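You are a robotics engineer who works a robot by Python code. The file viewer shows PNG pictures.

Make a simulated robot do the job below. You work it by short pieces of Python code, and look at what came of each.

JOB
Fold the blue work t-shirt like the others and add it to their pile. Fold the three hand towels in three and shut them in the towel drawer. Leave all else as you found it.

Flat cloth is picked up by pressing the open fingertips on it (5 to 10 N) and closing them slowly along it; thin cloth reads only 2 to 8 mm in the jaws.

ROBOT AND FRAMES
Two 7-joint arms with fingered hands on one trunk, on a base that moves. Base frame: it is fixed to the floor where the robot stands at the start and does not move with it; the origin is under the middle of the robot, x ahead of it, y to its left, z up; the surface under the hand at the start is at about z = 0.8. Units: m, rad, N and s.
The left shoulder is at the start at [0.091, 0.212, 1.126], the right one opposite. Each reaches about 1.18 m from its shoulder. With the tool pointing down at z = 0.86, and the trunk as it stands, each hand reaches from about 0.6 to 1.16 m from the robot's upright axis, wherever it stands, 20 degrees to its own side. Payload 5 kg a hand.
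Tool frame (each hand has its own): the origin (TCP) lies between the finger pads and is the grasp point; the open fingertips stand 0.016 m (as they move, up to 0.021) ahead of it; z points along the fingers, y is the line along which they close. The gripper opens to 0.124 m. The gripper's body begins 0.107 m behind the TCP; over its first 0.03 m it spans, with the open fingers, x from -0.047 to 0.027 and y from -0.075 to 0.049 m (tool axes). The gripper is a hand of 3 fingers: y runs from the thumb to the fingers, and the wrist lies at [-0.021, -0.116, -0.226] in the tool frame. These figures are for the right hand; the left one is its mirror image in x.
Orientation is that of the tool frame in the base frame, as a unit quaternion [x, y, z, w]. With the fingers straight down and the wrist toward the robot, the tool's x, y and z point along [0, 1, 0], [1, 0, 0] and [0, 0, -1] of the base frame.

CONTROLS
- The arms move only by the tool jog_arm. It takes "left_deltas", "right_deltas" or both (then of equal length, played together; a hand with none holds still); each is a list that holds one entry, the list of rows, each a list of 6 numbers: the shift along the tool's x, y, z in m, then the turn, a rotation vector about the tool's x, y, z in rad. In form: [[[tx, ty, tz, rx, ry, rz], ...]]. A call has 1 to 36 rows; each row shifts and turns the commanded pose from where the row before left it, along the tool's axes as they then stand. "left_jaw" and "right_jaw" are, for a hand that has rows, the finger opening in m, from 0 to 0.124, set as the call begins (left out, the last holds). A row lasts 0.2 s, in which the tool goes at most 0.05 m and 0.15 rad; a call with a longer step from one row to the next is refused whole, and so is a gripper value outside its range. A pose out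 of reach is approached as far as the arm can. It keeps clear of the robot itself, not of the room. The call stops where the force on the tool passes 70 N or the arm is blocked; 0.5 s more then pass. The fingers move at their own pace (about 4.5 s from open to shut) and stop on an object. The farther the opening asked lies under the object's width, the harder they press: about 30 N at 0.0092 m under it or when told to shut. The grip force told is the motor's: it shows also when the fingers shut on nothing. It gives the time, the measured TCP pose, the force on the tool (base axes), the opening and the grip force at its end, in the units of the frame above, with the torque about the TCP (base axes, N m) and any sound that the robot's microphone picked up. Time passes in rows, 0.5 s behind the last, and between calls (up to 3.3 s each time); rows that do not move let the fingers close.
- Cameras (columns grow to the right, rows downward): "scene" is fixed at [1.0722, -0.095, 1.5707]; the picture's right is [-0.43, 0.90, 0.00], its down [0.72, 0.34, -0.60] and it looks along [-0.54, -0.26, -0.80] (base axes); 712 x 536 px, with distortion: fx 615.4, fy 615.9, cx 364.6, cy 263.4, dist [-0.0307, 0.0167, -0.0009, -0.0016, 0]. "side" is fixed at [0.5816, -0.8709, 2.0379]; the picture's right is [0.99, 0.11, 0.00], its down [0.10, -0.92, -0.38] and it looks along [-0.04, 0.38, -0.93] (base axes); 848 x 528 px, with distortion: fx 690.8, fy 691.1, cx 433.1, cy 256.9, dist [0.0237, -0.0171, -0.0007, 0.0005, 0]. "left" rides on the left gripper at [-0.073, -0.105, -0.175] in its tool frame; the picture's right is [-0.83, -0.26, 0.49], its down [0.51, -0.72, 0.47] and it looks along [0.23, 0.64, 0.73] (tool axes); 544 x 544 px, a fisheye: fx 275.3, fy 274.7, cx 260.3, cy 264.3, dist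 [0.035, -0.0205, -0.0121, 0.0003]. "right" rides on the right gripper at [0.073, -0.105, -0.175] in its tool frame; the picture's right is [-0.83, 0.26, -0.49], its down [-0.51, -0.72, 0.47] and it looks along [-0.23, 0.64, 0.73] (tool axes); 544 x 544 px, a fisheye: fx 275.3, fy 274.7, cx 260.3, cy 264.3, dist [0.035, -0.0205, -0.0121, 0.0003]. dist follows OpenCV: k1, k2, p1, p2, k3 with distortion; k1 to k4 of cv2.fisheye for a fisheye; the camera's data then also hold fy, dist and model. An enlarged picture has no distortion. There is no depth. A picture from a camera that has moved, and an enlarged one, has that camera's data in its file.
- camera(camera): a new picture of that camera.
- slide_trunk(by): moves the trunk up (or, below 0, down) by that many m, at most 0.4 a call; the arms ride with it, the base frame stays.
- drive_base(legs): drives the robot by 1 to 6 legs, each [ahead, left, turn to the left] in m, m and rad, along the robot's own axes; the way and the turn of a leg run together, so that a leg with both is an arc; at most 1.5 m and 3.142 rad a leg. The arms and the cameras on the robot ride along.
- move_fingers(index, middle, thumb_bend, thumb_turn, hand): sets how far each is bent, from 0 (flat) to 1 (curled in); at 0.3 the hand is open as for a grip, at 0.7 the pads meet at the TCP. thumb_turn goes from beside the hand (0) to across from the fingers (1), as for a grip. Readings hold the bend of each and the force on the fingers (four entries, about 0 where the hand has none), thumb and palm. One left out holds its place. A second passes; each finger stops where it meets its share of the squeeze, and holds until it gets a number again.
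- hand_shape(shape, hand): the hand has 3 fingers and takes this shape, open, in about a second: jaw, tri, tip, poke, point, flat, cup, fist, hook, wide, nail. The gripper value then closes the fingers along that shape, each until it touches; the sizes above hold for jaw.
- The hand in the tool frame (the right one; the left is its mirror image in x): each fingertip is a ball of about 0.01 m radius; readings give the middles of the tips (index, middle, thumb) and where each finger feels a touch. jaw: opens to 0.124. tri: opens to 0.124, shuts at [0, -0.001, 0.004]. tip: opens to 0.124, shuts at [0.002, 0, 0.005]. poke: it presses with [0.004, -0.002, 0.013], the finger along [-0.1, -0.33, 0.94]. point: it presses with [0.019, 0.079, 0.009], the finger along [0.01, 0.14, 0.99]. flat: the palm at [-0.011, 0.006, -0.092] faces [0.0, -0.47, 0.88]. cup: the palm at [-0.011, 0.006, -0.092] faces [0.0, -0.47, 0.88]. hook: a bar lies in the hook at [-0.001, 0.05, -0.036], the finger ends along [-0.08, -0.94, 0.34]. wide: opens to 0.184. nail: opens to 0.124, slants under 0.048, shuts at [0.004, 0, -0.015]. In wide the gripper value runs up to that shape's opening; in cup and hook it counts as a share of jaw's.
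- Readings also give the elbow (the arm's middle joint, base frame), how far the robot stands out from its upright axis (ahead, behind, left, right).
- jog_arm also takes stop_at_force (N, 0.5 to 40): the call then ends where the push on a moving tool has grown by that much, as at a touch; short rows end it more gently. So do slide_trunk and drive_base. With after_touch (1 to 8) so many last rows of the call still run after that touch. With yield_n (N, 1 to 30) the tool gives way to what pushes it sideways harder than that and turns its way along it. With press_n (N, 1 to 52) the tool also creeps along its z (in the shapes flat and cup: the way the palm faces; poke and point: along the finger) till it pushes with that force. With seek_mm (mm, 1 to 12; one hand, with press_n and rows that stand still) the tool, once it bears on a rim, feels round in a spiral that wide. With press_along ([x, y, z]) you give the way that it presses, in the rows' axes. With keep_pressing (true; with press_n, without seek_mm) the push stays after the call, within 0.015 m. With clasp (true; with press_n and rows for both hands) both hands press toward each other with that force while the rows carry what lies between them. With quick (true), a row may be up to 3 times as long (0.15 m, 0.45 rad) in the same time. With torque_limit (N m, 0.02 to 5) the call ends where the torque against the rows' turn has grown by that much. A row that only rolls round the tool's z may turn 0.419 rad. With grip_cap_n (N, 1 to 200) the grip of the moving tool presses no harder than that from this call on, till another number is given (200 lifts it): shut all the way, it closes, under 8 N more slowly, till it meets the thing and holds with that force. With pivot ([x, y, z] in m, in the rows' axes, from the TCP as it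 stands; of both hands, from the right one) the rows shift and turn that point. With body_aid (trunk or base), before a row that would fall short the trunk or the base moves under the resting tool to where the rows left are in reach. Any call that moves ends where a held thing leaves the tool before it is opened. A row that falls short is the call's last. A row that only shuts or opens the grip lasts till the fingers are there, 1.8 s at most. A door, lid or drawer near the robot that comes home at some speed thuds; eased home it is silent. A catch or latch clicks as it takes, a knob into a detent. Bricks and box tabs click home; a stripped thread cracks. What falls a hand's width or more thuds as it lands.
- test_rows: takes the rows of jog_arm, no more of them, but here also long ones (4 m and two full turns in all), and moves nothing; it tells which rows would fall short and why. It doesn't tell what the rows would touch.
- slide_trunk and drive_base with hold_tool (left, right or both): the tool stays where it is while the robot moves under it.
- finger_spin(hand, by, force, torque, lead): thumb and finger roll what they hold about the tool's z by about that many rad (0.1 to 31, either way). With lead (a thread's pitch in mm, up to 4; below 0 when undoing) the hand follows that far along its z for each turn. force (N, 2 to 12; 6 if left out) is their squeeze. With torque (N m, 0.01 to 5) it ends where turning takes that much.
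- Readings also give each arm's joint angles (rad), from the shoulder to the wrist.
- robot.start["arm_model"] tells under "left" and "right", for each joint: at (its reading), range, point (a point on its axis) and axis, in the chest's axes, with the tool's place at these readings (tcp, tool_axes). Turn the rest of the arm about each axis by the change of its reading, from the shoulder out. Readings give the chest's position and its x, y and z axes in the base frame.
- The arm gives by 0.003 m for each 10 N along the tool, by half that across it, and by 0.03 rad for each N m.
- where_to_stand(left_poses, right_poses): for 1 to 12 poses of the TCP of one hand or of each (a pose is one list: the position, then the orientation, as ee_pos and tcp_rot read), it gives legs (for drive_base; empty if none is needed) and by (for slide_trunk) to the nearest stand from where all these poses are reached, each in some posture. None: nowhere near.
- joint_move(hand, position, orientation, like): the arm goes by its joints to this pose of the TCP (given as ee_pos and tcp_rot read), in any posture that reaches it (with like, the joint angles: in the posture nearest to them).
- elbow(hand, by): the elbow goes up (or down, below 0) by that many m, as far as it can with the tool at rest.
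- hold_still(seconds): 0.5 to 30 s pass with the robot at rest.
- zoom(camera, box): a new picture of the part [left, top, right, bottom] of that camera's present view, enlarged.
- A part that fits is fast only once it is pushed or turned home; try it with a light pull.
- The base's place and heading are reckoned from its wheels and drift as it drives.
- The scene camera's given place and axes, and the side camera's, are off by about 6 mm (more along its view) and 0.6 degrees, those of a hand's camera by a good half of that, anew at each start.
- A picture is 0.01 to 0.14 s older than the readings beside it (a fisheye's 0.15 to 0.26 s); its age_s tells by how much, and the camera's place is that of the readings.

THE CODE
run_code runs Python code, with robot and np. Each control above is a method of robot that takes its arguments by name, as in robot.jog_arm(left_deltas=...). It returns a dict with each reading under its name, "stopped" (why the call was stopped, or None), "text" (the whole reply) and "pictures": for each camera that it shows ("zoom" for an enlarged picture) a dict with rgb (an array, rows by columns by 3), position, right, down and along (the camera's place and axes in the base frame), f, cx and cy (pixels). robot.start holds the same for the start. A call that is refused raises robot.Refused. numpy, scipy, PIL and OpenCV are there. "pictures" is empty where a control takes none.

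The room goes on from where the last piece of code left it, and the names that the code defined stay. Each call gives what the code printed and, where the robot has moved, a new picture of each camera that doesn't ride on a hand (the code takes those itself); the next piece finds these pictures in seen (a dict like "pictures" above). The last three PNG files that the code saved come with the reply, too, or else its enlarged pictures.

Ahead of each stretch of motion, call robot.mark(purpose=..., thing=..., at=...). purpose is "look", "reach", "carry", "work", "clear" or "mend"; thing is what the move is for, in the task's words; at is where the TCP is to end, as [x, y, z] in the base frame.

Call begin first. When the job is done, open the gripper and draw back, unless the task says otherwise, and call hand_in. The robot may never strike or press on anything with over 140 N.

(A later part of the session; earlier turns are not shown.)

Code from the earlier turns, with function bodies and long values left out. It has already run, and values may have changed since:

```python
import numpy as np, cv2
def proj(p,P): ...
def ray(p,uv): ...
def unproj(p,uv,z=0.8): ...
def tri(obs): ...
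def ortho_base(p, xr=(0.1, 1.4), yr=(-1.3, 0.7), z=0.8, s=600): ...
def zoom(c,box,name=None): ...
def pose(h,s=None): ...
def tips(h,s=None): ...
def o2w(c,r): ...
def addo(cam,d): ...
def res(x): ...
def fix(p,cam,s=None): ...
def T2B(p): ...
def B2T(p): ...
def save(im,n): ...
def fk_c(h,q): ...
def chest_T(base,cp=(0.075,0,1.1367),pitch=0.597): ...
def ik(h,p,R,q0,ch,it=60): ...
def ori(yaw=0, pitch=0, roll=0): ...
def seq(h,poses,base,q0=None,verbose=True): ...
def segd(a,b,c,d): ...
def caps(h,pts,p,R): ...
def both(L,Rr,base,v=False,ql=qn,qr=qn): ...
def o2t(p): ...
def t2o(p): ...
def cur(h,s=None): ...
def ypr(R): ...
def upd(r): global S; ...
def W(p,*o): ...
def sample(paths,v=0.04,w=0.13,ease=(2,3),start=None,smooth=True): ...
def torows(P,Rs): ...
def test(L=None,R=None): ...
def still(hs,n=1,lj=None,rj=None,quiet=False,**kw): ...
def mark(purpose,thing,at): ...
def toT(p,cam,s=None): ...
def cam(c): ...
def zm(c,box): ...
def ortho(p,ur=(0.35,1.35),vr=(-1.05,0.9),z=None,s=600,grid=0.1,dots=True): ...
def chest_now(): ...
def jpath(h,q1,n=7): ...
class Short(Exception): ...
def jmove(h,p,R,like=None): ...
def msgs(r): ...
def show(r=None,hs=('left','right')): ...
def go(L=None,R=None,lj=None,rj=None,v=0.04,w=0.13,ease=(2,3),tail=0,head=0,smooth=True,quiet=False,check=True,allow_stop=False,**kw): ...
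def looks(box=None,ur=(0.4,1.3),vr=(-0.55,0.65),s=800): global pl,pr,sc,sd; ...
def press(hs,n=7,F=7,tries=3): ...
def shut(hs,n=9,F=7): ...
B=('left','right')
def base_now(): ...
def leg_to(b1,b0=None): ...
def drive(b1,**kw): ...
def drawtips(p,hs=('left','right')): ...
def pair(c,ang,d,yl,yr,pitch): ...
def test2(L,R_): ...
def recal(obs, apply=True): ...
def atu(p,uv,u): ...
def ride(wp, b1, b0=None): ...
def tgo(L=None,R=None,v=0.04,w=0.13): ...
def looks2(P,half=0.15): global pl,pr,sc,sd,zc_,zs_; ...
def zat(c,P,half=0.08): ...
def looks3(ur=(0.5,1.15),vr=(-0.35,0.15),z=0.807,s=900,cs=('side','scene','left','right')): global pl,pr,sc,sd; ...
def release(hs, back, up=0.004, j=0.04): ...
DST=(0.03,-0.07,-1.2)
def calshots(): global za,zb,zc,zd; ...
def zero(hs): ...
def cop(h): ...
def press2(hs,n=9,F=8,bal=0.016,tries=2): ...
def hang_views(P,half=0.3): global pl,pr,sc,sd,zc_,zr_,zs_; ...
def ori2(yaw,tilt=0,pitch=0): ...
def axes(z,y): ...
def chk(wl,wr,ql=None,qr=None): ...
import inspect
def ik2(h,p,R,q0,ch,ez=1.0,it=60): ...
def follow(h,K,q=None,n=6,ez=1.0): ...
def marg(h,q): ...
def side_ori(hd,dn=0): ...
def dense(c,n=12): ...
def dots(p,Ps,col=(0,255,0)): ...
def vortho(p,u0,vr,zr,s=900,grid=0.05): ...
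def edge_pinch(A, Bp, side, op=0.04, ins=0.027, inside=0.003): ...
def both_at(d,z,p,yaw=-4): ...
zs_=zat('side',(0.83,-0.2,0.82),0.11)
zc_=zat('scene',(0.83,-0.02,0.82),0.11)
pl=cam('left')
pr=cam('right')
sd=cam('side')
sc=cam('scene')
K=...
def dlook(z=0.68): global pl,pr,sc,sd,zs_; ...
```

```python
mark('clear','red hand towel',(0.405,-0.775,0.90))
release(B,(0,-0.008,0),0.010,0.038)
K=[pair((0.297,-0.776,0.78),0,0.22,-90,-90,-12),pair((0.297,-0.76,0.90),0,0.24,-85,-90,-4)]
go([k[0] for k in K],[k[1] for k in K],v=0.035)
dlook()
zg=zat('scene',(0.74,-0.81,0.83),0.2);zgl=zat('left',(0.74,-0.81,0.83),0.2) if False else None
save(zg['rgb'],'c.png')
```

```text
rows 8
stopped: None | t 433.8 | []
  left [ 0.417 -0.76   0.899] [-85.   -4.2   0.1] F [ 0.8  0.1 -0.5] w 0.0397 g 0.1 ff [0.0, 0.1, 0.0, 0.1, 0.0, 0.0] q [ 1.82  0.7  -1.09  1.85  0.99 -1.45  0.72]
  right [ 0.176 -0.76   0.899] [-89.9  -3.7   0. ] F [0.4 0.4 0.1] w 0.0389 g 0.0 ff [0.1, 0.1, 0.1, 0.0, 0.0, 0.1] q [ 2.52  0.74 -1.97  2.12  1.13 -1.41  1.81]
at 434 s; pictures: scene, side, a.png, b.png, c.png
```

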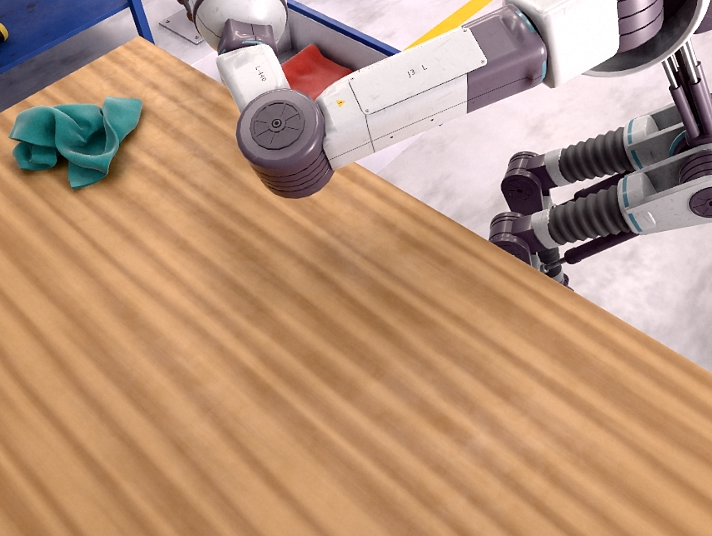

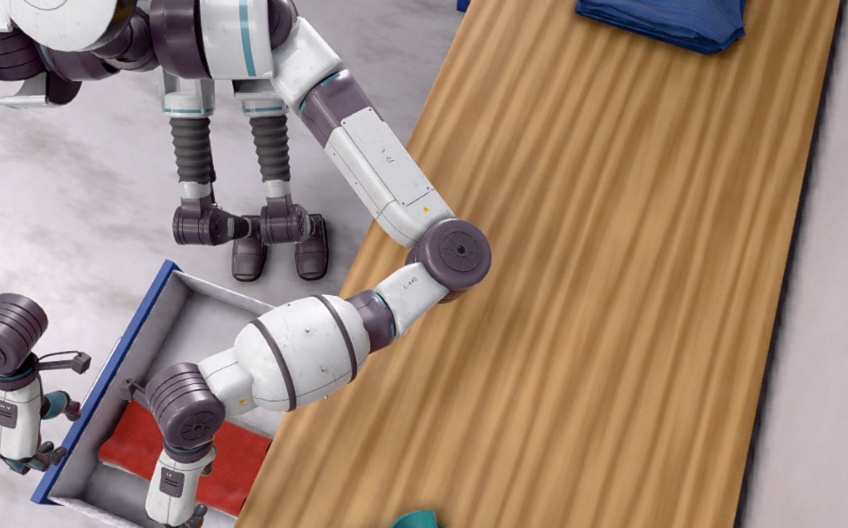

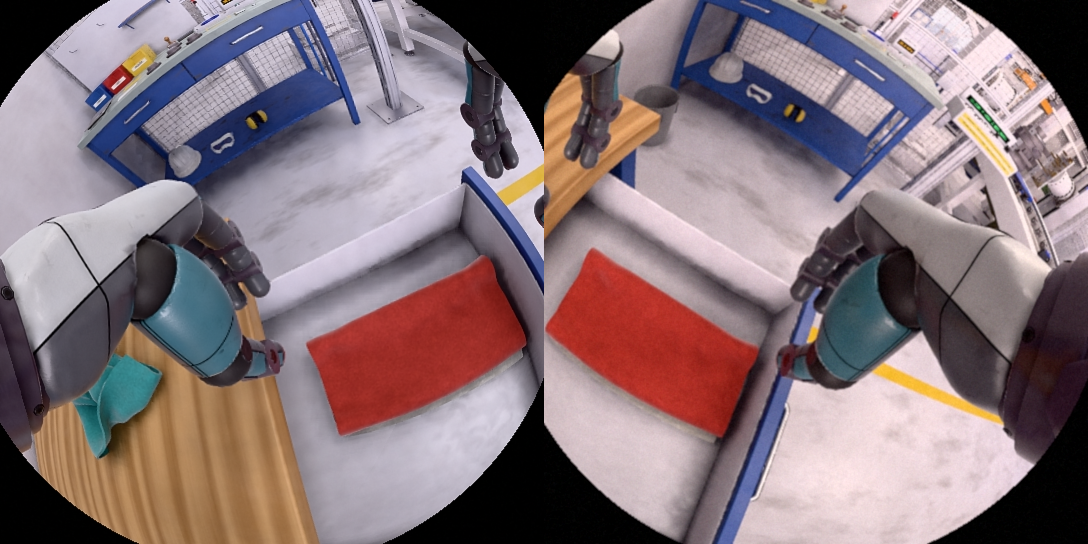

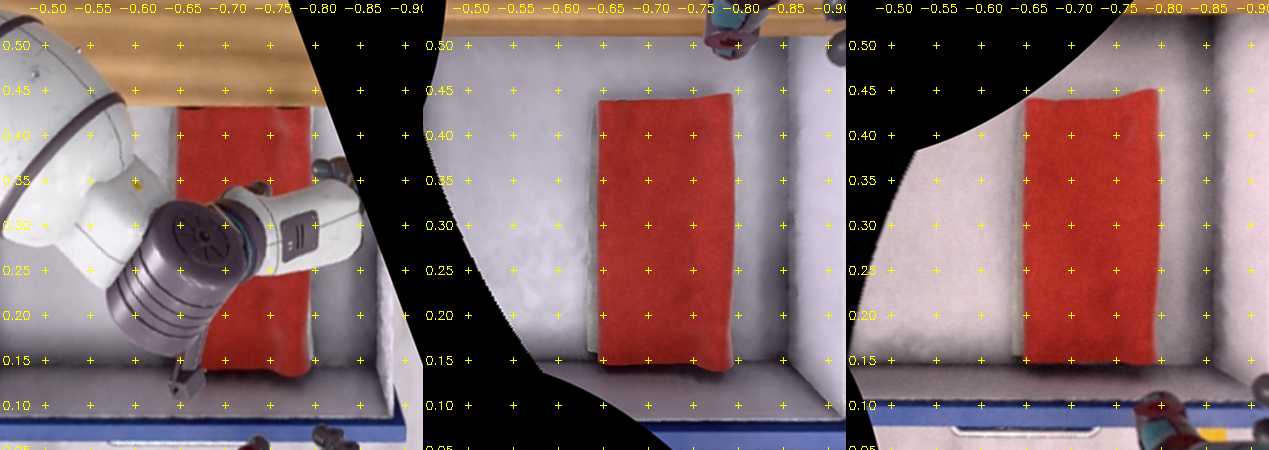

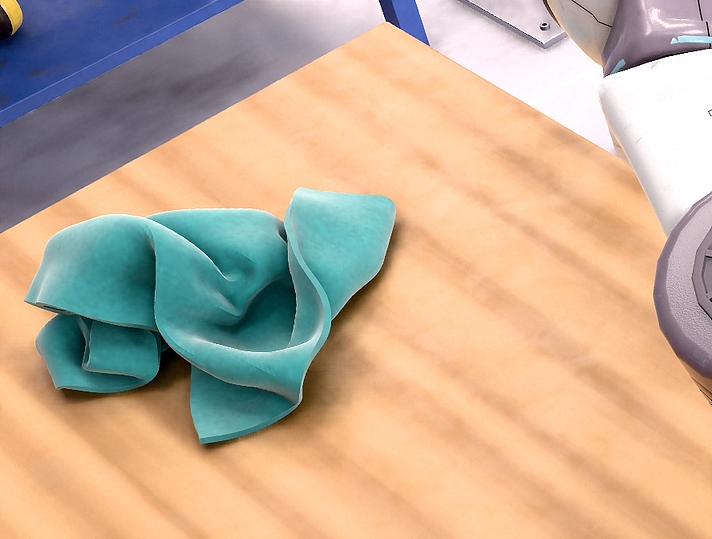

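```python
zg=zm('scene',(0,80,160,200));zl_=zm('left',(55,335,185,465))
save(zg['rgb'],'a.png');save(zl_['rgb'],'b.png')
save(np.hstack([ortho(p,(0.55,0.92),(-1.0,-0.63),z=0.81,s=1500,grid=0.05) for p in (zg,zl_)]),'c.png')
```

```text
at 434 s; pictures: a.png, b.png, c.png
```

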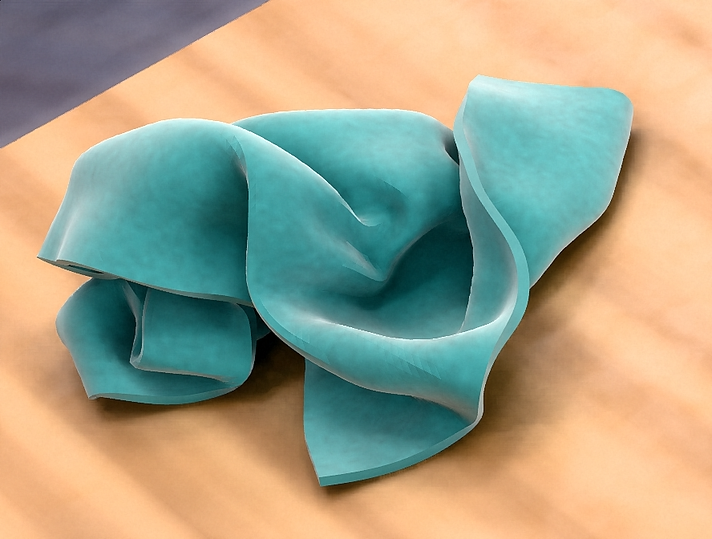

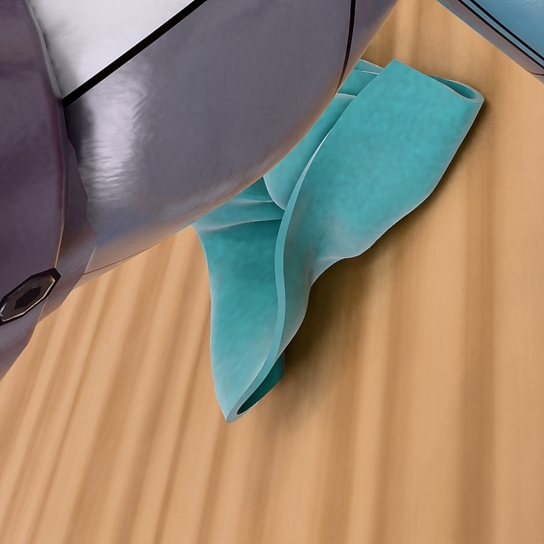

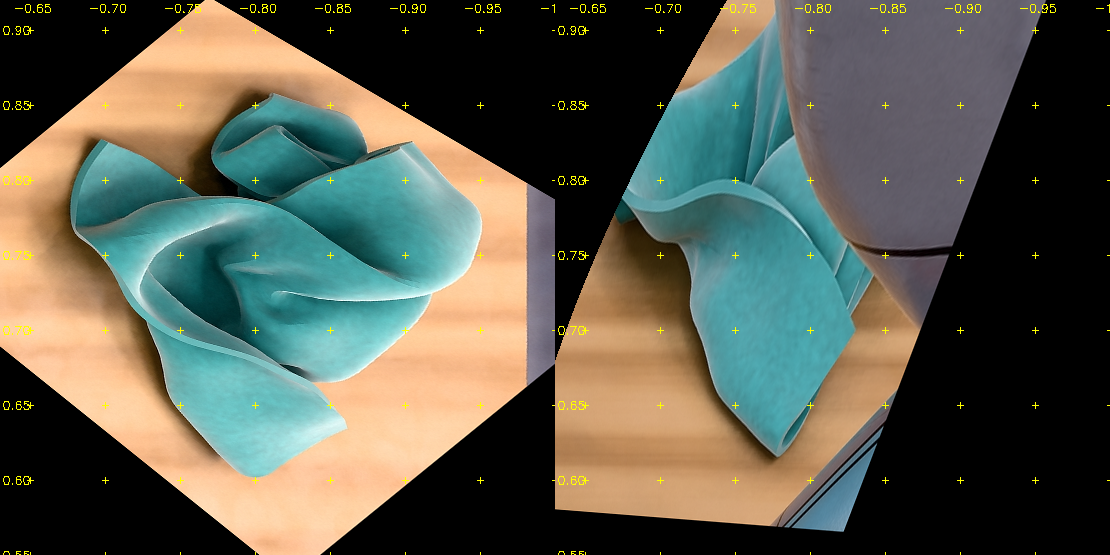

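```python
print('G2',tri([(zg,(472,77)),(zl_,(393,60))]));print('fold end',tri([(zg,(630,100)),(zl_,(482,98))]))
lc=dense([(393,60),(355,100),(325,140),(298,185),(283,225),(278,270),(280,320),(276,350),(255,385),(232,415)],20)
pts=[]
for px in [(472,77),(462,110),(458,135),(466,170),(485,205),(508,235),(522,265),(522,300),(508,335),(490,370),(482,410)]:
    r=min((tri([(zg,px),(zl_,q)])+(q,) for q in lc),key=lambda t:t[1][0]);print(px,np.round(r[0],3),round(r[1][0],4),np.round(r[2]));pts.append(r[0])
G1=unproj(zg,(320,482),0.812)[0];Gm=unproj(zg,(440,445),0.815)[0];print(G1,Gm)
pts=np.array(pts+[Gm,G1]);print(np.linalg.norm(np.diff(pts,axis=0),axis=1).sum())
```

```text
G2 (array([ 0.657 , -0.8121,  0.8438]), [0.002308689003695641, 0.0023086890036952633])
fold end (array([ 0.6091, -0.7775,  0.82  ]), [0.002431476026718354, 0.0024314760267181747])
(472, 77) [ 0.657 -0.812  0.844] 0.0023 [393.  60.]
(462, 110) [ 0.676 -0.792  0.851] 0.0 [353. 102.]
(458, 135) [ 0.691 -0.77   0.858] 0.0001 [319. 149.]
(466, 170) [ 0.704 -0.744  0.861] 0.0001 [289. 208.]
(485, 205) [ 0.71  -0.725  0.859] 0.0001 [280. 253.]
(508, 235) [ 0.713 -0.707  0.854] 0.0002 [279. 294.]
(522, 265) [ 0.718 -0.695  0.849] 0.0001 [280. 322.]
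(522, 300) [ 0.728 -0.685  0.843] 0.0 [276. 347.]
(508, 335) [ 0.742 -0.678  0.839] 0.0 [265. 368.]
(490, 370) [ 0.756 -0.673  0.833] 0.0 [257. 381.]
(482, 410) [ 0.771 -0.661  0.833] 0.002 [232. 415.]
[ 0.8269 -0.6967  0.812 ] [ 0.7862 -0.674   0.815 ]
0.27891835329299186
at 434 s; pictures: none, as the robot has not moved
```

```python
GST=(0.03,-0.07,-0.76)
G2p=np.array([0.675,-0.792,0.851])
mark('reach','green hand towel',G2p)
drive(GST)
KL=[W((0.76,-0.58,0.935),-68,0),W((0.835,-0.625,0.94),-78,0)];KR=[W((0.56,-0.71,0.925),-52,0),W((0.66,-0.785,0.915),-39,0)]
chk(KL[-1],KR[-1]);chk(KL[-1],W(G2p,-39,0))
go(KL,KR,rj=0.036,v=0.035)
pl=cam('left');pr=cam('right');sd=cam('side');sc=cam('scene')
zr_=zat('right',(0.68,-0.78,0.84),0.09);zl_=zat('left',(0.74,-0.76,0.84),0.14)
save(np.hstack([pl['rgb'],pr['rgb']]),'a.png');save(np.hstack([zl_['rgb'],zr_['rgb']]),'b.png')
zg2=zat('scene',(0.70,-0.78,0.86),0.13);save(drawtips(zg2),'c.png')
```

```text
stopped: None | t 435.8 | []
  left [ 0.667 -0.541  0.9  ] [-60.6  -4.2   0.1] F [ 0.5  0.3 -0.4] w 0.0397 g 0.1 ff [0.0, 0.1, 0.0, 0.0, 0.0, 0.0] q [ 1.82  0.7  -1.09  1.85  0.99 -1.45  0.72]
  right [ 0.448 -0.641  0.9  ] [-65.5  -3.9   0.1] F [0.4 0.4 0.3] w 0.0389 g 0.0 ff [0.0, 0.0, 0.0, 0.0, 0.0, 0.0] q [ 2.52  0.74 -1.96  2.12  1.13 -1.41  1.8 ]
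base [ 0.0323 -0.0659 -0.7612]
L [ 1.95  0.56 -1.07  1.23  1.27 -1.21 -0.02] 0.000 R [ 2.03  0.52 -1.32  1.4   0.97 -1.27  0.8 ] 0.000 clear 0.123 elbows [ 0.7  -0.1   1.05] [ 0.12 -0.73  1.07]
L [ 1.95  0.56 -1.07  1.23  1.27 -1.21 -0.02] 0.000 R [ 1.96  0.48 -1.32  1.33  0.91 -1.19  0.79] 0.000 clear 0.126 elbows [ 0.7  -0.1   1.05] [ 0.13 -0.72  1.04]
rows 10
stopped: None | t 438.3 | []
  left [ 0.835 -0.625  0.94 ] [-78.1  -0.1  -0.2] F [ 0.7  0.1 -0.4] w 0.0397 g 0.1 ff [0.0, 0.0, 0.0, 0.0, 0.1, 0.0] q [ 1.92  0.55 -1.01  1.23  1.24 -1.25 -0.04]
  right [ 0.66  -0.785  0.916] [-39.1  -0.1  -0.3] F [0.2 0.6 0.4] w 0.0365 g 0.0 ff [0.0, 0.0, 0.1, 0.0, 0.0, 0.1] q [ 2.38  0.51 -1.89  1.4   1.27 -0.98  0.96]
at 438 s; pictures: scene, side, a.png, b.png, c.png
```

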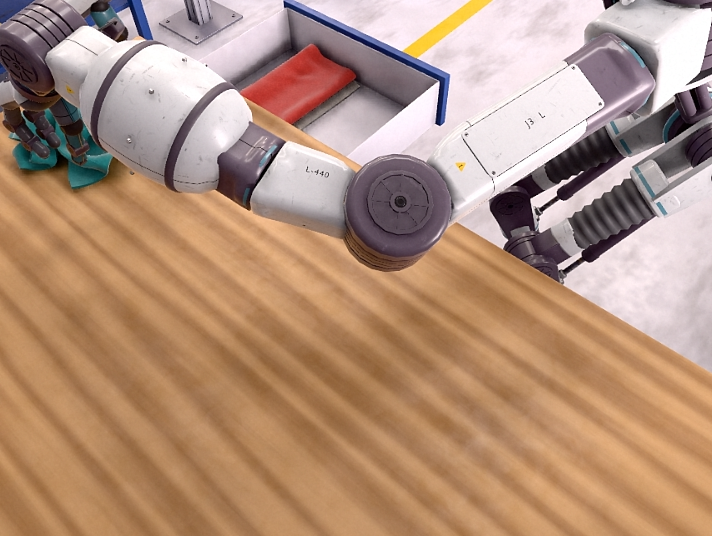

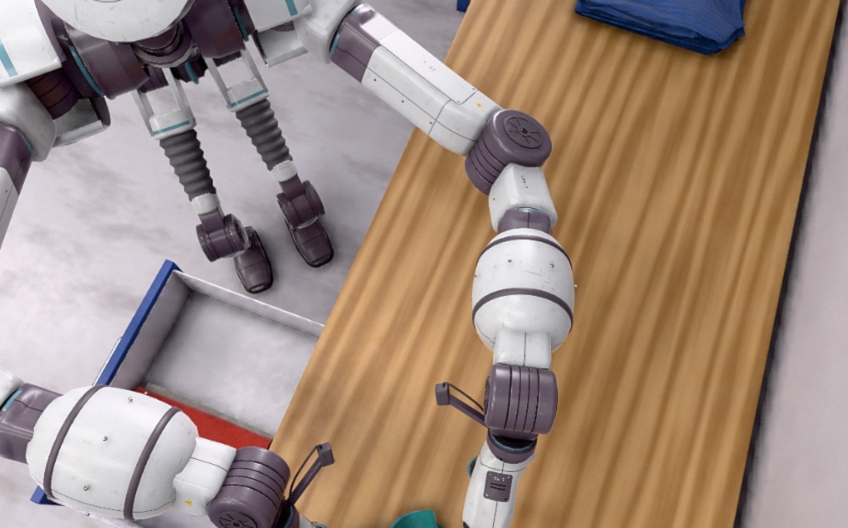

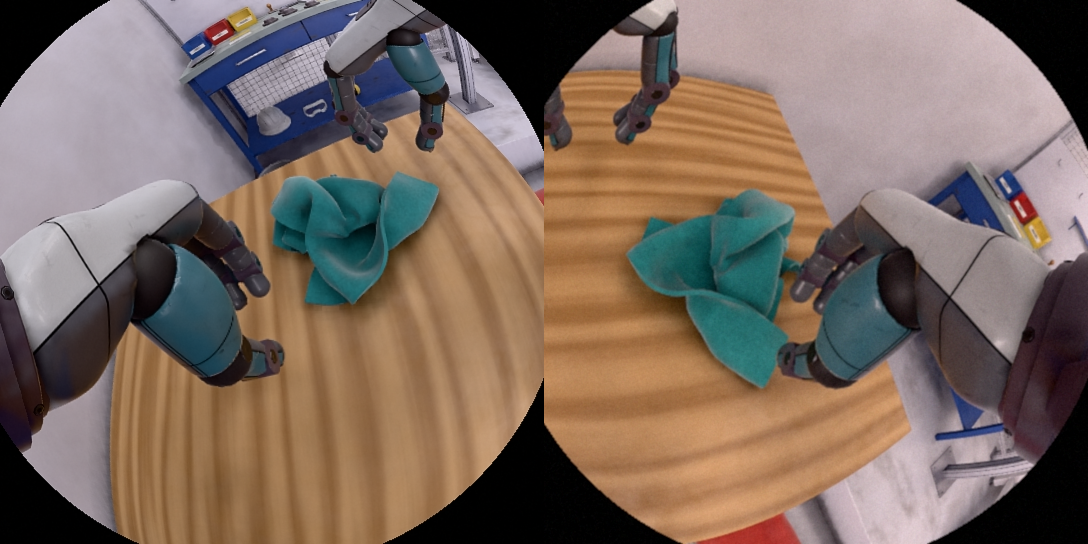

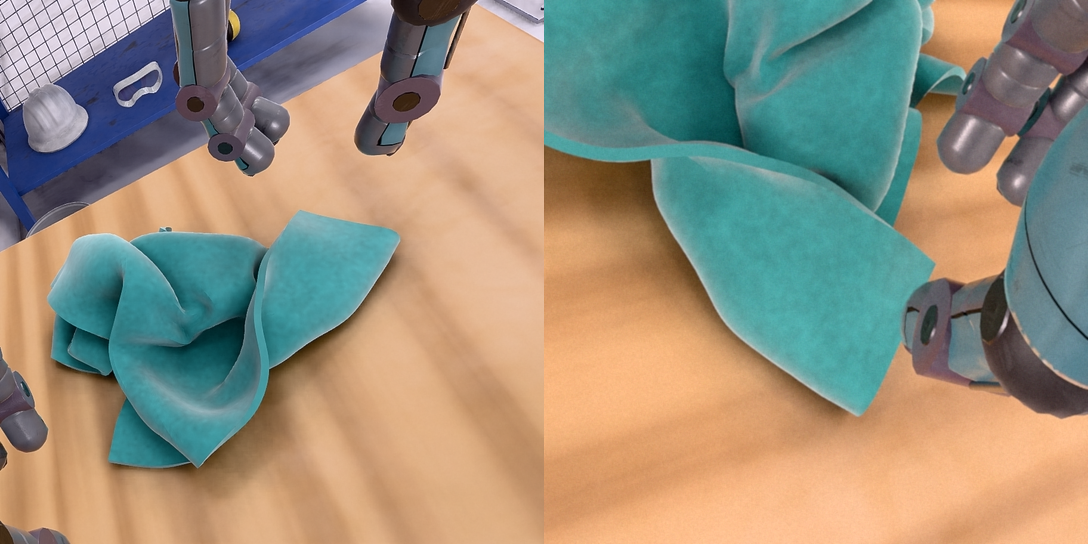

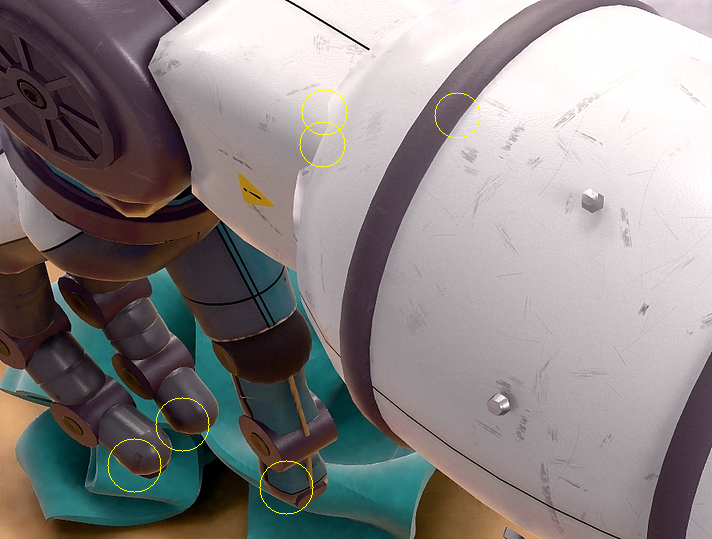

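```python
zl2=zat('left',(0.675,-0.79,0.84),0.075);zr2=zat('right',(0.675,-0.79,0.84),0.06)
print('G2',tri([(zl_,(300,210)),(zr_,(390,263))]),'fold end',tri([(zl_,(399,238)),(zr_,(316,415))]),'peak',tri([(zl_,(198,467)),(pr,(84,256))]))
print('G1',tri([(zl_,(109,461)),(pr,(106,218))]))
def match(p1,px1,p2,c2):
    c2=dense(c2,25)
    for px in px1:
        r=min((tri([(p1,px),(p2,q)])+(q,) for q in c2),key=lambda t:t[1][0]);print(' ',px,np.round(r[0],3),round(r[1][0],4),np.round(r[2]))
print('hem');match(zr_,[(370,243),(340,217),(300,185),(260,163),(200,147)],zl_,[(300,210),(283,232),(268,255),(258,285),(256,320),(262,350),(266,380)])
print('lobe');match(zr_,[(338,203),(352,170),(366,110),(374,60)],zl_,[(268,252),(255,241),(220,233),(170,232),(135,238)])
print('lower layer',[np.round(unproj(zr_,q,0.809)[0],3) for q in [(376,115),(365,175),(350,222)]])
# dense stereo by plane sweep
def sweep(pa,pb,ur,vr,zs,s=1500,win=15):
    best=None
    for z in zs:
        A=cv2.cvtColor(ortho(pa,ur,vr,z=z,s=s,dots=False),cv2.COLOR_RGB2GRAY).astype(np.float32);Bm=cv2.cvtColor(ortho(pb,ur,vr,z=z,s=s,dots=False),cv2.COLOR_RGB2GRAY).astype(np.float32)
        hp=lambda X:cv2.GaussianBlur(X,(0,0),1.2)-cv2.GaussianBlur(X,(0,0),4)
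        A,Bm=hp(A),hp(Bm);bl=lambda X:cv2.GaussianBlur(X,(0,0),win/2)
        c=bl(A*Bm)/np.sqrt(bl(A*A)*bl(Bm*Bm)+1e-4)
        if best is None: best=c;Z=np.full(c.shape,z)
        else: m=c>best;best=np.where(m,c,best);Z[m]=z
    return Z,best
save(np.hstack([zl2['rgb'],zr2['rgb']]),'a.png')
save(np.hstack([ortho(p,(0.6,0.75),(-0.87,-0.72),z=0.845,s=3200,grid=0.02) for p in (zl2,zr2,zg)]),'b.png')
```

```text
G2 (array([ 0.6616, -0.8117,  0.8419]), [0.0013096126724305422, 0.001309612672430319]) fold end (array([ 0.6183, -0.7762,  0.8186]), [0.0012245682482181362, 0.0012245682482182533]) peak (array([ 0.7764, -0.6635,  0.825 ]), [0.001434586378537851, 0.0014345863785380107])
G1 (array([ 0.8345, -0.6919,  0.8115]), [0.0013801812888422156, 0.0013801812888421306])
hem
  (370, 243) [ 0.673 -0.813  0.828] 0.0017 [283. 232.]
  (340, 217) [ 0.68  -0.789  0.854] 0.0023 [283. 232.]
  (300, 185) [ 0.687 -0.764  0.881] 0.0026 [283. 232.]
  (260, 163) [ 0.691 -0.745  0.898] 0.0016 [283. 232.]
  (200, 147) [ 0.706 -0.736  0.882] 0.0 [261. 275.]
lobe
  (338, 203) [ 0.691 -0.8    0.838] 0.0 [259. 244.]
  (352, 170) [ 0.702 -0.806  0.846] 0.0002 [239. 237.]
  (366, 110) [ 0.723 -0.815  0.857] 0.0002 [201. 233.]
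  (374, 60) [ 0.742 -0.822  0.864] 0.0001 [169. 232.]
lower layer [array([ 0.739, -0.85 ,  0.809]), array([ 0.71 , -0.834,  0.809]), array([ 0.689, -0.819,  0.809])]
at 438 s; pictures: a.png, b.png
```

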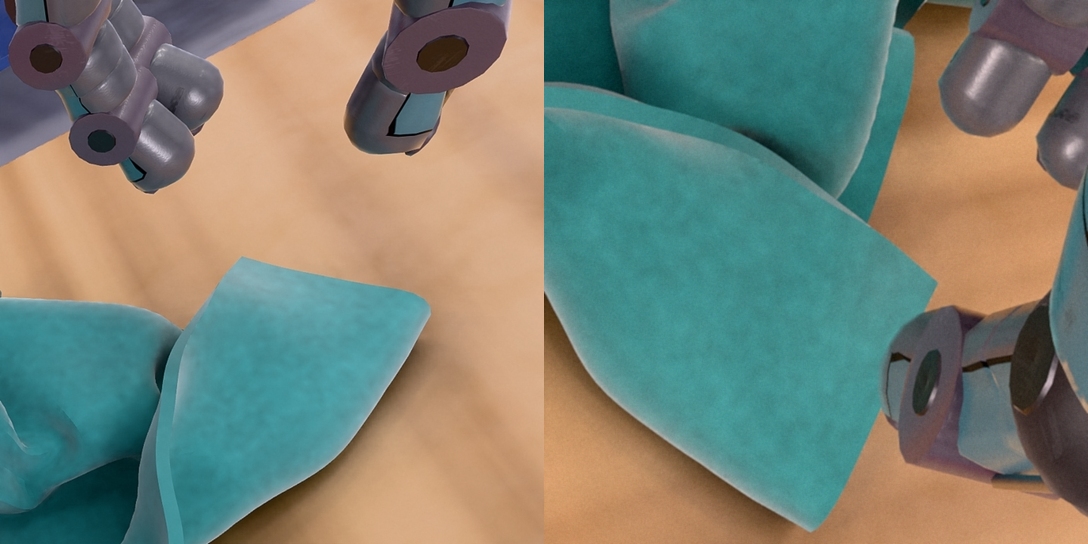

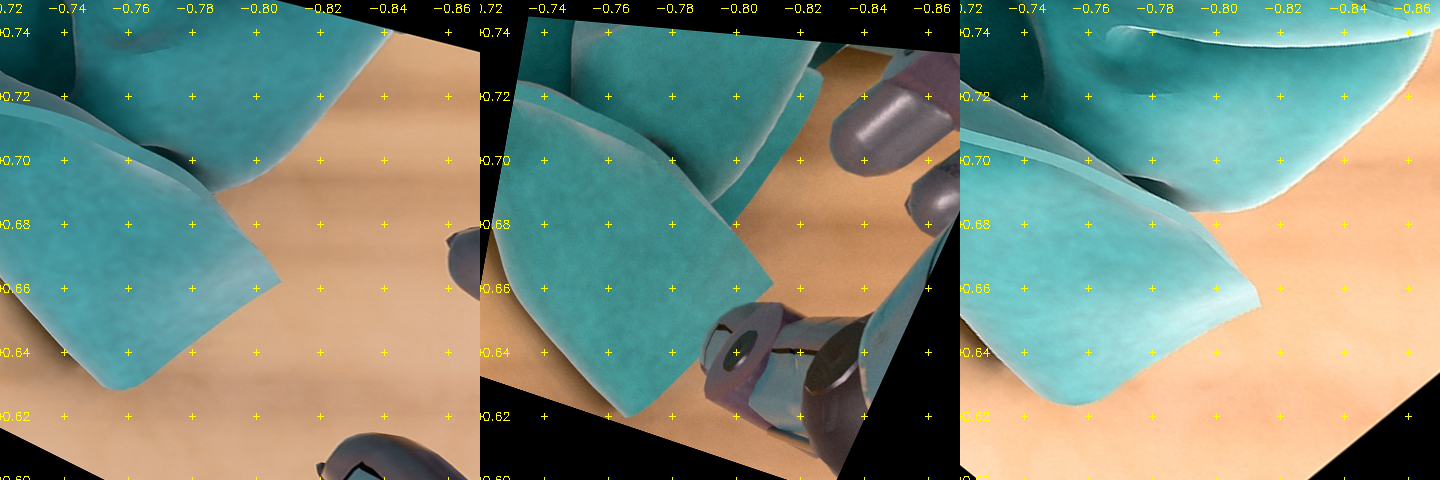

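```python
Rg=ori(-70,-20);Pg=np.array([0.662,-0.794,0.844]);zg_=Rg.apply([0,0,1])
chk(cur('left'),W(Pg,Rg))
mark('reach','green hand towel',Pg)
go(None,[W(Pg-0.03*zg_+[0,0,0.004],-64,-17),W(Pg,Rg)],v=0.02)
pl=cam('left');pr=cam('right')
zl2=zat('left',Pg,0.075);zr2=zat('right',Pg,0.06);save(np.hstack([zl2['rgb'],zr2['rgb']]),'a.png')
```

```text
L [ 1.95  0.56 -1.06  1.23  1.27 -1.22 -0.03] 0.000 R [ 2.09  0.35 -1.47  1.02  1.2  -1.47  1.14] 0.000 clear 0.084 elbows [ 0.7  -0.1   1.05] [ 0.19 -0.7   1.09]
rows 9
stopped: None | t 440.4 | []
  right [ 0.662 -0.793  0.844] [-69.9 -19.8   0.3] F [0.5 0.3 0.4] w 0.0365 g 0.1 ff [0.0, 0.0, 0.1, 0.0, 0.0, 0.1] q [ 2.28  0.33 -1.89  1.03  1.53 -1.26  1.19]
at 440 s; pictures: scene, side, a.png
```

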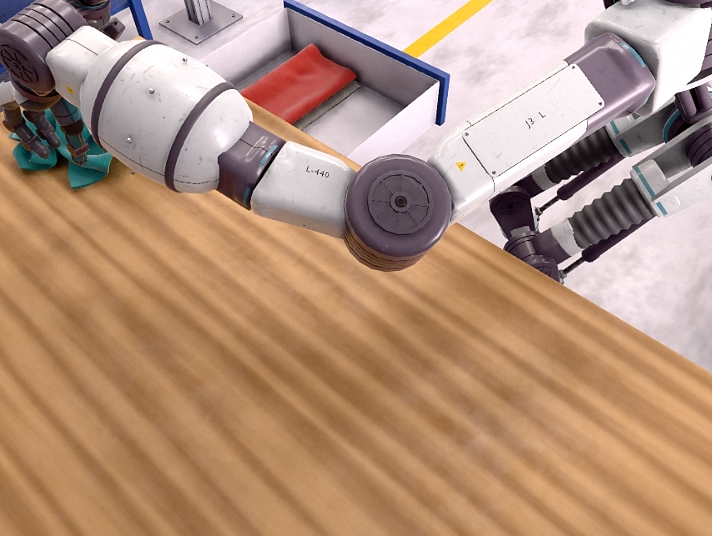

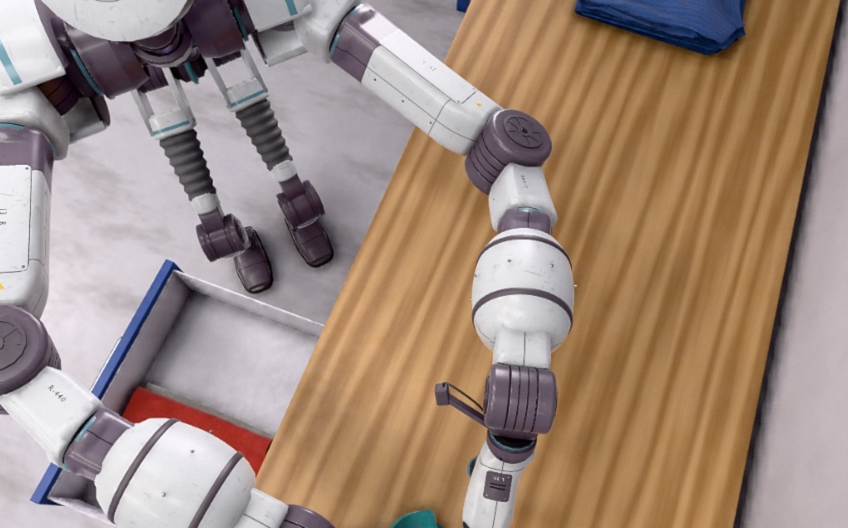

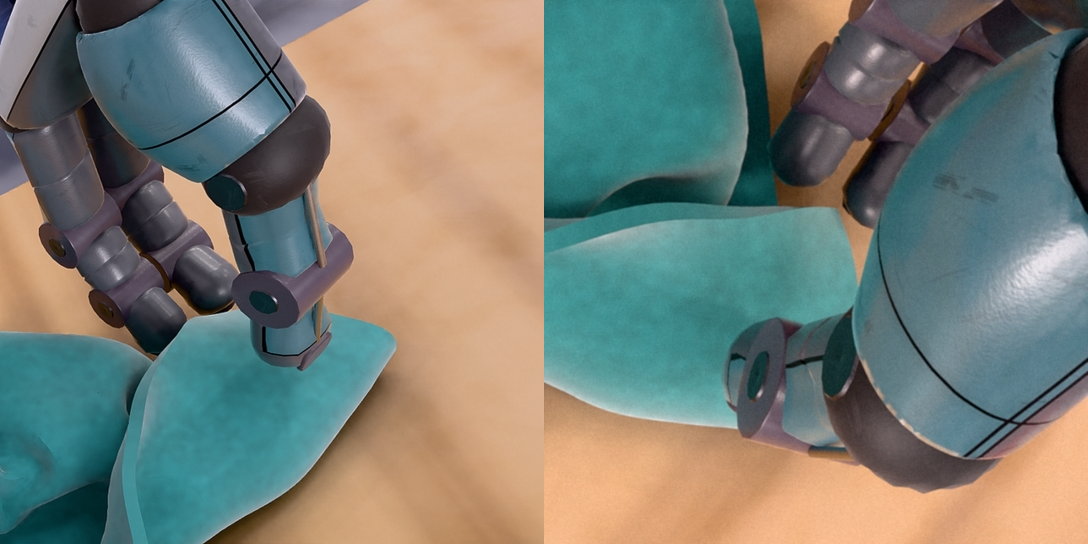

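```python
print(np.round(o2t(tips('right')),3))
print('tip',tri([(zl2,(236,311)),(zr2,(292,208))]))
match(zr2,[(292,208),(240,208),(190,205),(130,205)],zl2,[(240,310),(190,320),(165,348),(145,380),(132,420),(128,470)])
```

```text
[[ 0.679 -0.812  0.83 ]
 [ 0.657 -0.821  0.829]
 [ 0.653 -0.766  0.849]]
tip (array([ 0.6562, -0.811 ,  0.8256]), [0.005138071749591692, 0.005138071749591893])
  (292, 208) [ 0.663 -0.809  0.833] 0.0001 [202. 318.]
  (240, 208) [ 0.676 -0.794  0.845] 0.0001 [180. 332.]
  (190, 205) [ 0.685 -0.785  0.848] 0.0001 [162. 353.]
  (130, 205) [ 0.694 -0.775  0.849] 0.0 [144. 382.]
at 440 s; pictures: none, as the robot has not moved
```

```python
go(None,[W((0.6625,-0.793,0.839),-70,-29)],v=0.02,quiet=True)
go(None,[W((0.659,-0.784,0.843),-70,-27)],rj=0.0,v=0.0018,ease=(0,0),tail=3)
pl=cam('left');pr=cam('right')
zl2=zat('left',Pg,0.075);zr2=zat('right',Pg,0.06);save(np.hstack([zl2['rgb'],zr2['rgb']]),'a.png')
```

```text
rows 9
stopped: None | t 443.6 | []
  right [ 0.659 -0.784  0.843] [-70.2 -27.3   0.1] F [0.8 0.1 0.3] w 0.0 g 29.8 ff [0.0, 0.0, 0.0, 0.1, 0.0, 0.0] q [ 2.24  0.3  -1.83  0.93  1.62 -1.34  1.09]
at 445 s; pictures: scene, side, a.png
```

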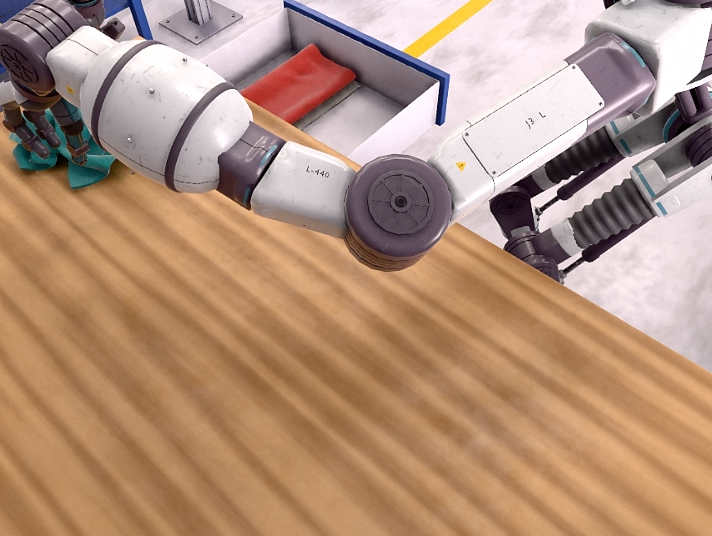

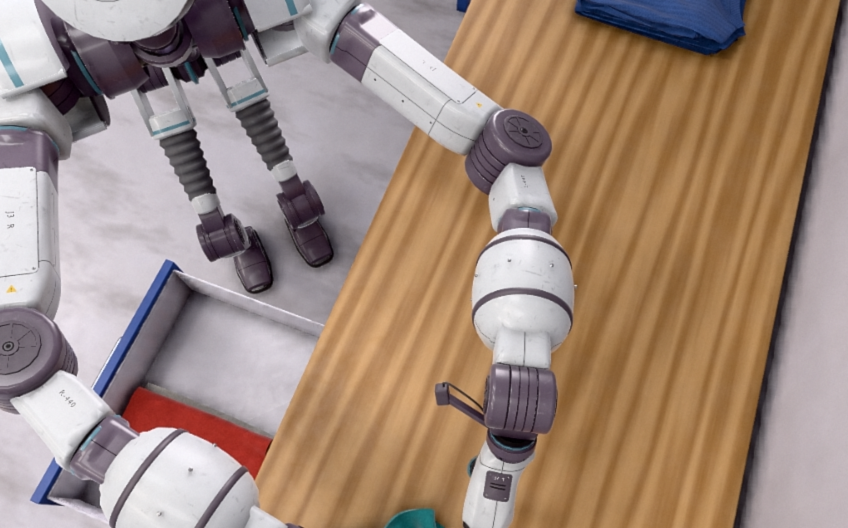

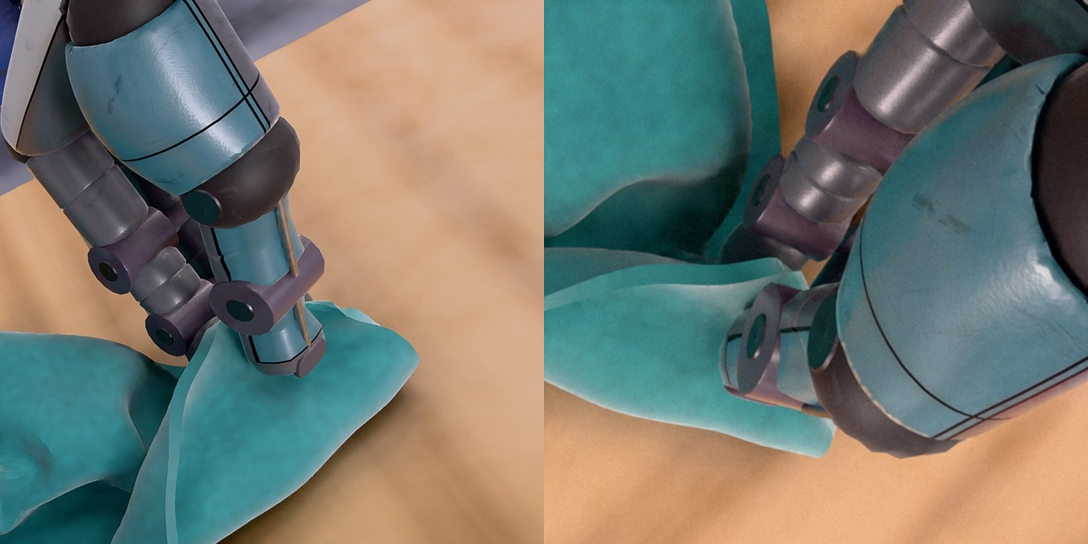

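```python
mark('work','green hand towel',(0.585,-0.705,0.895))
go(None,[W((0.645,-0.768,0.885),-70,-15),W((0.585,-0.705,0.895),-72,5)],v=0.022)
pl=cam('left');pr=cam('right')
zl2=zat('left',(0.78,-0.73,0.82),0.13);zr2=zat('right',(0.76,-0.73,0.82),0.12);save(np.hstack([zl2['rgb'],zr2['rgb']]),'a.png')
save(np.hstack([ortho(p,(0.55,0.92),(-0.95,-0.58),z=0.81,s=1400,grid=0.05) for p in (pl,pr)]),'b.png')
```

```text
rows 9
stopped: None | t 447.1 | []
  right [ 0.584 -0.705  0.896] [-72.    5.4  -0.1] F [0.1 0.  0.3] w 0.0 g 30.1 ff [0.1, 0.0, 0.0, 0.1, 0.1, 0.0] q [ 2.51  0.47 -2.06  1.75  1.07 -1.36  1.88]
at 450 s; pictures: scene, side, a.png, b.png
```

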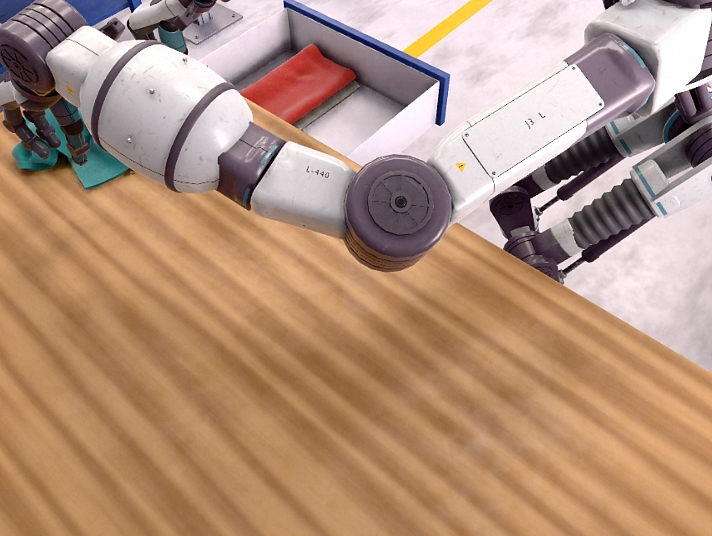

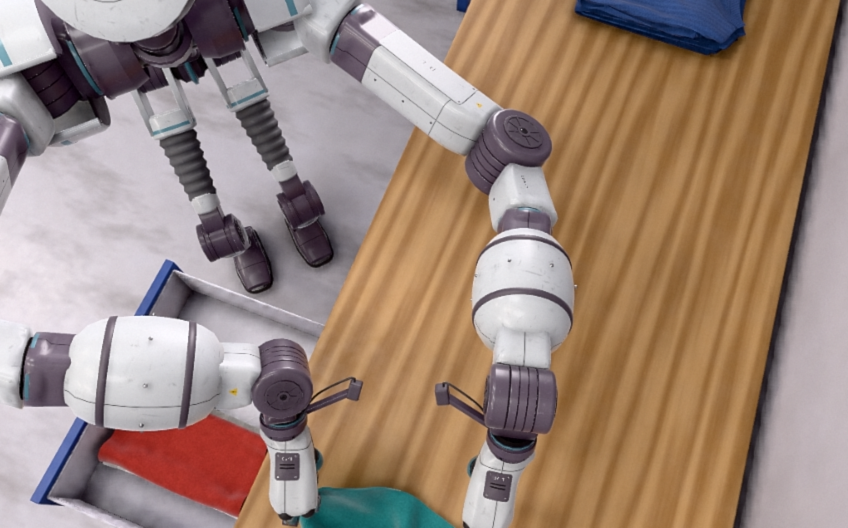

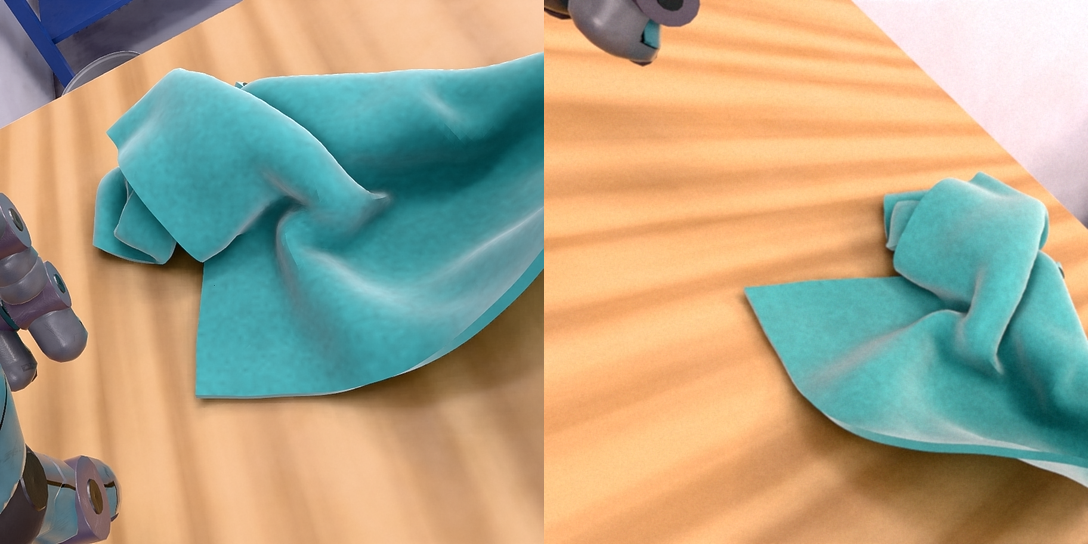

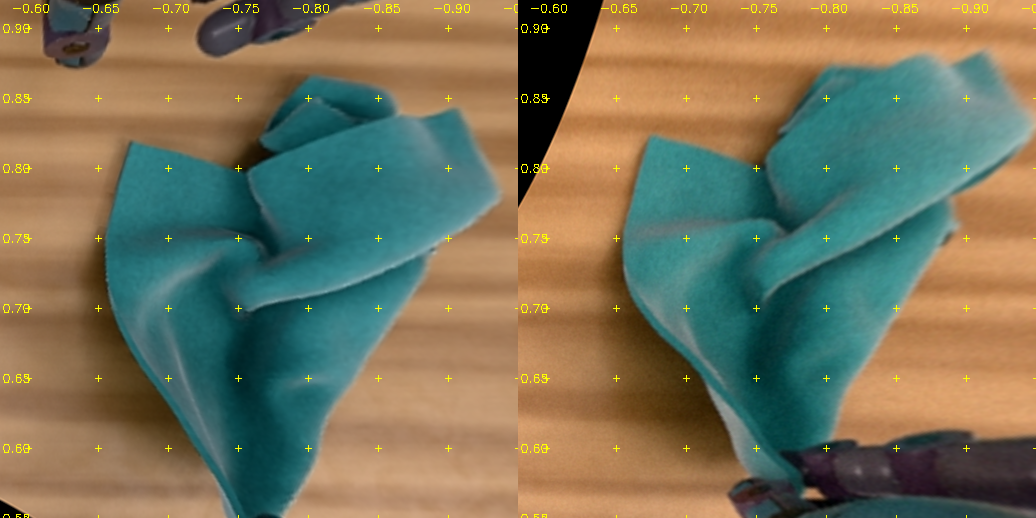

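```python
G1=tri([(zl2,(195,396)),(zr2,(201,287))]);print(G1)
G1=unproj(zl2,(195,396),0.809)[0];ll=unproj(zl2,(203,270),0.809)[0]-G1;ll/=np.linalg.norm(ll);ss=np.array([ll[1],-ll[0],0]);print(G1,ll,ss)
P=G1+0.028*ss+0.034*ll;yl=np.degrees(np.arctan2(ll[1],ll[0]));print(P,yl)
chk(W((*P[:2],0.82),yl,0.5),cur('right'))
mark('reach','green hand towel',(*P[:2],0.82))
go([W((P[0]+0.008,P[1]+0.012,0.875),yl+6,0),W((*P[:2],0.829),yl,0.5)],None,lj=0.038,v=0.025,tail=2)
pl=cam('left');pr=cam('right')
zl2=zat('left',(*P[:2],0.81),0.07);zr2=zat('right',(*P[:2],0.81),0.07);save(np.hstack([zl2['rgb'],zr2['rgb']]),'a.png')
```

```text
(array([ 0.8177, -0.6712,  0.8162]), [0.0012821965778598756, 0.0012821965778597537])
[ 0.8194 -0.6729  0.809 ] [-0.272  -0.9623  0.    ] [-0.9623  0.272   0.    ]
[ 0.7832 -0.698   0.809 ] -105.7857502513255
L [ 1.84  0.34 -1.    0.92  1.44 -1.2  -0.68] 0.000 R [ 2.17  0.55 -1.6   1.75  0.83 -1.63  1.69] 0.000 clear 0.092 elbows [ 0.65 -0.19  0.99] [ 0.11 -0.74  1.12]
rows 11
stopped: None | t 452.7 | []
  left [ 0.783 -0.698  0.829] [-105.8    0.4    0.3] F [ 0.6  0.2 -0.3] w 0.0397 g 0.0 ff [0.1, 0.0, 0.1, 0.0, 0.0, 0.0] q [ 1.85  0.34 -1.    0.93  1.44 -1.21 -0.67]
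at 455 s; pictures: scene, side, a.png
```

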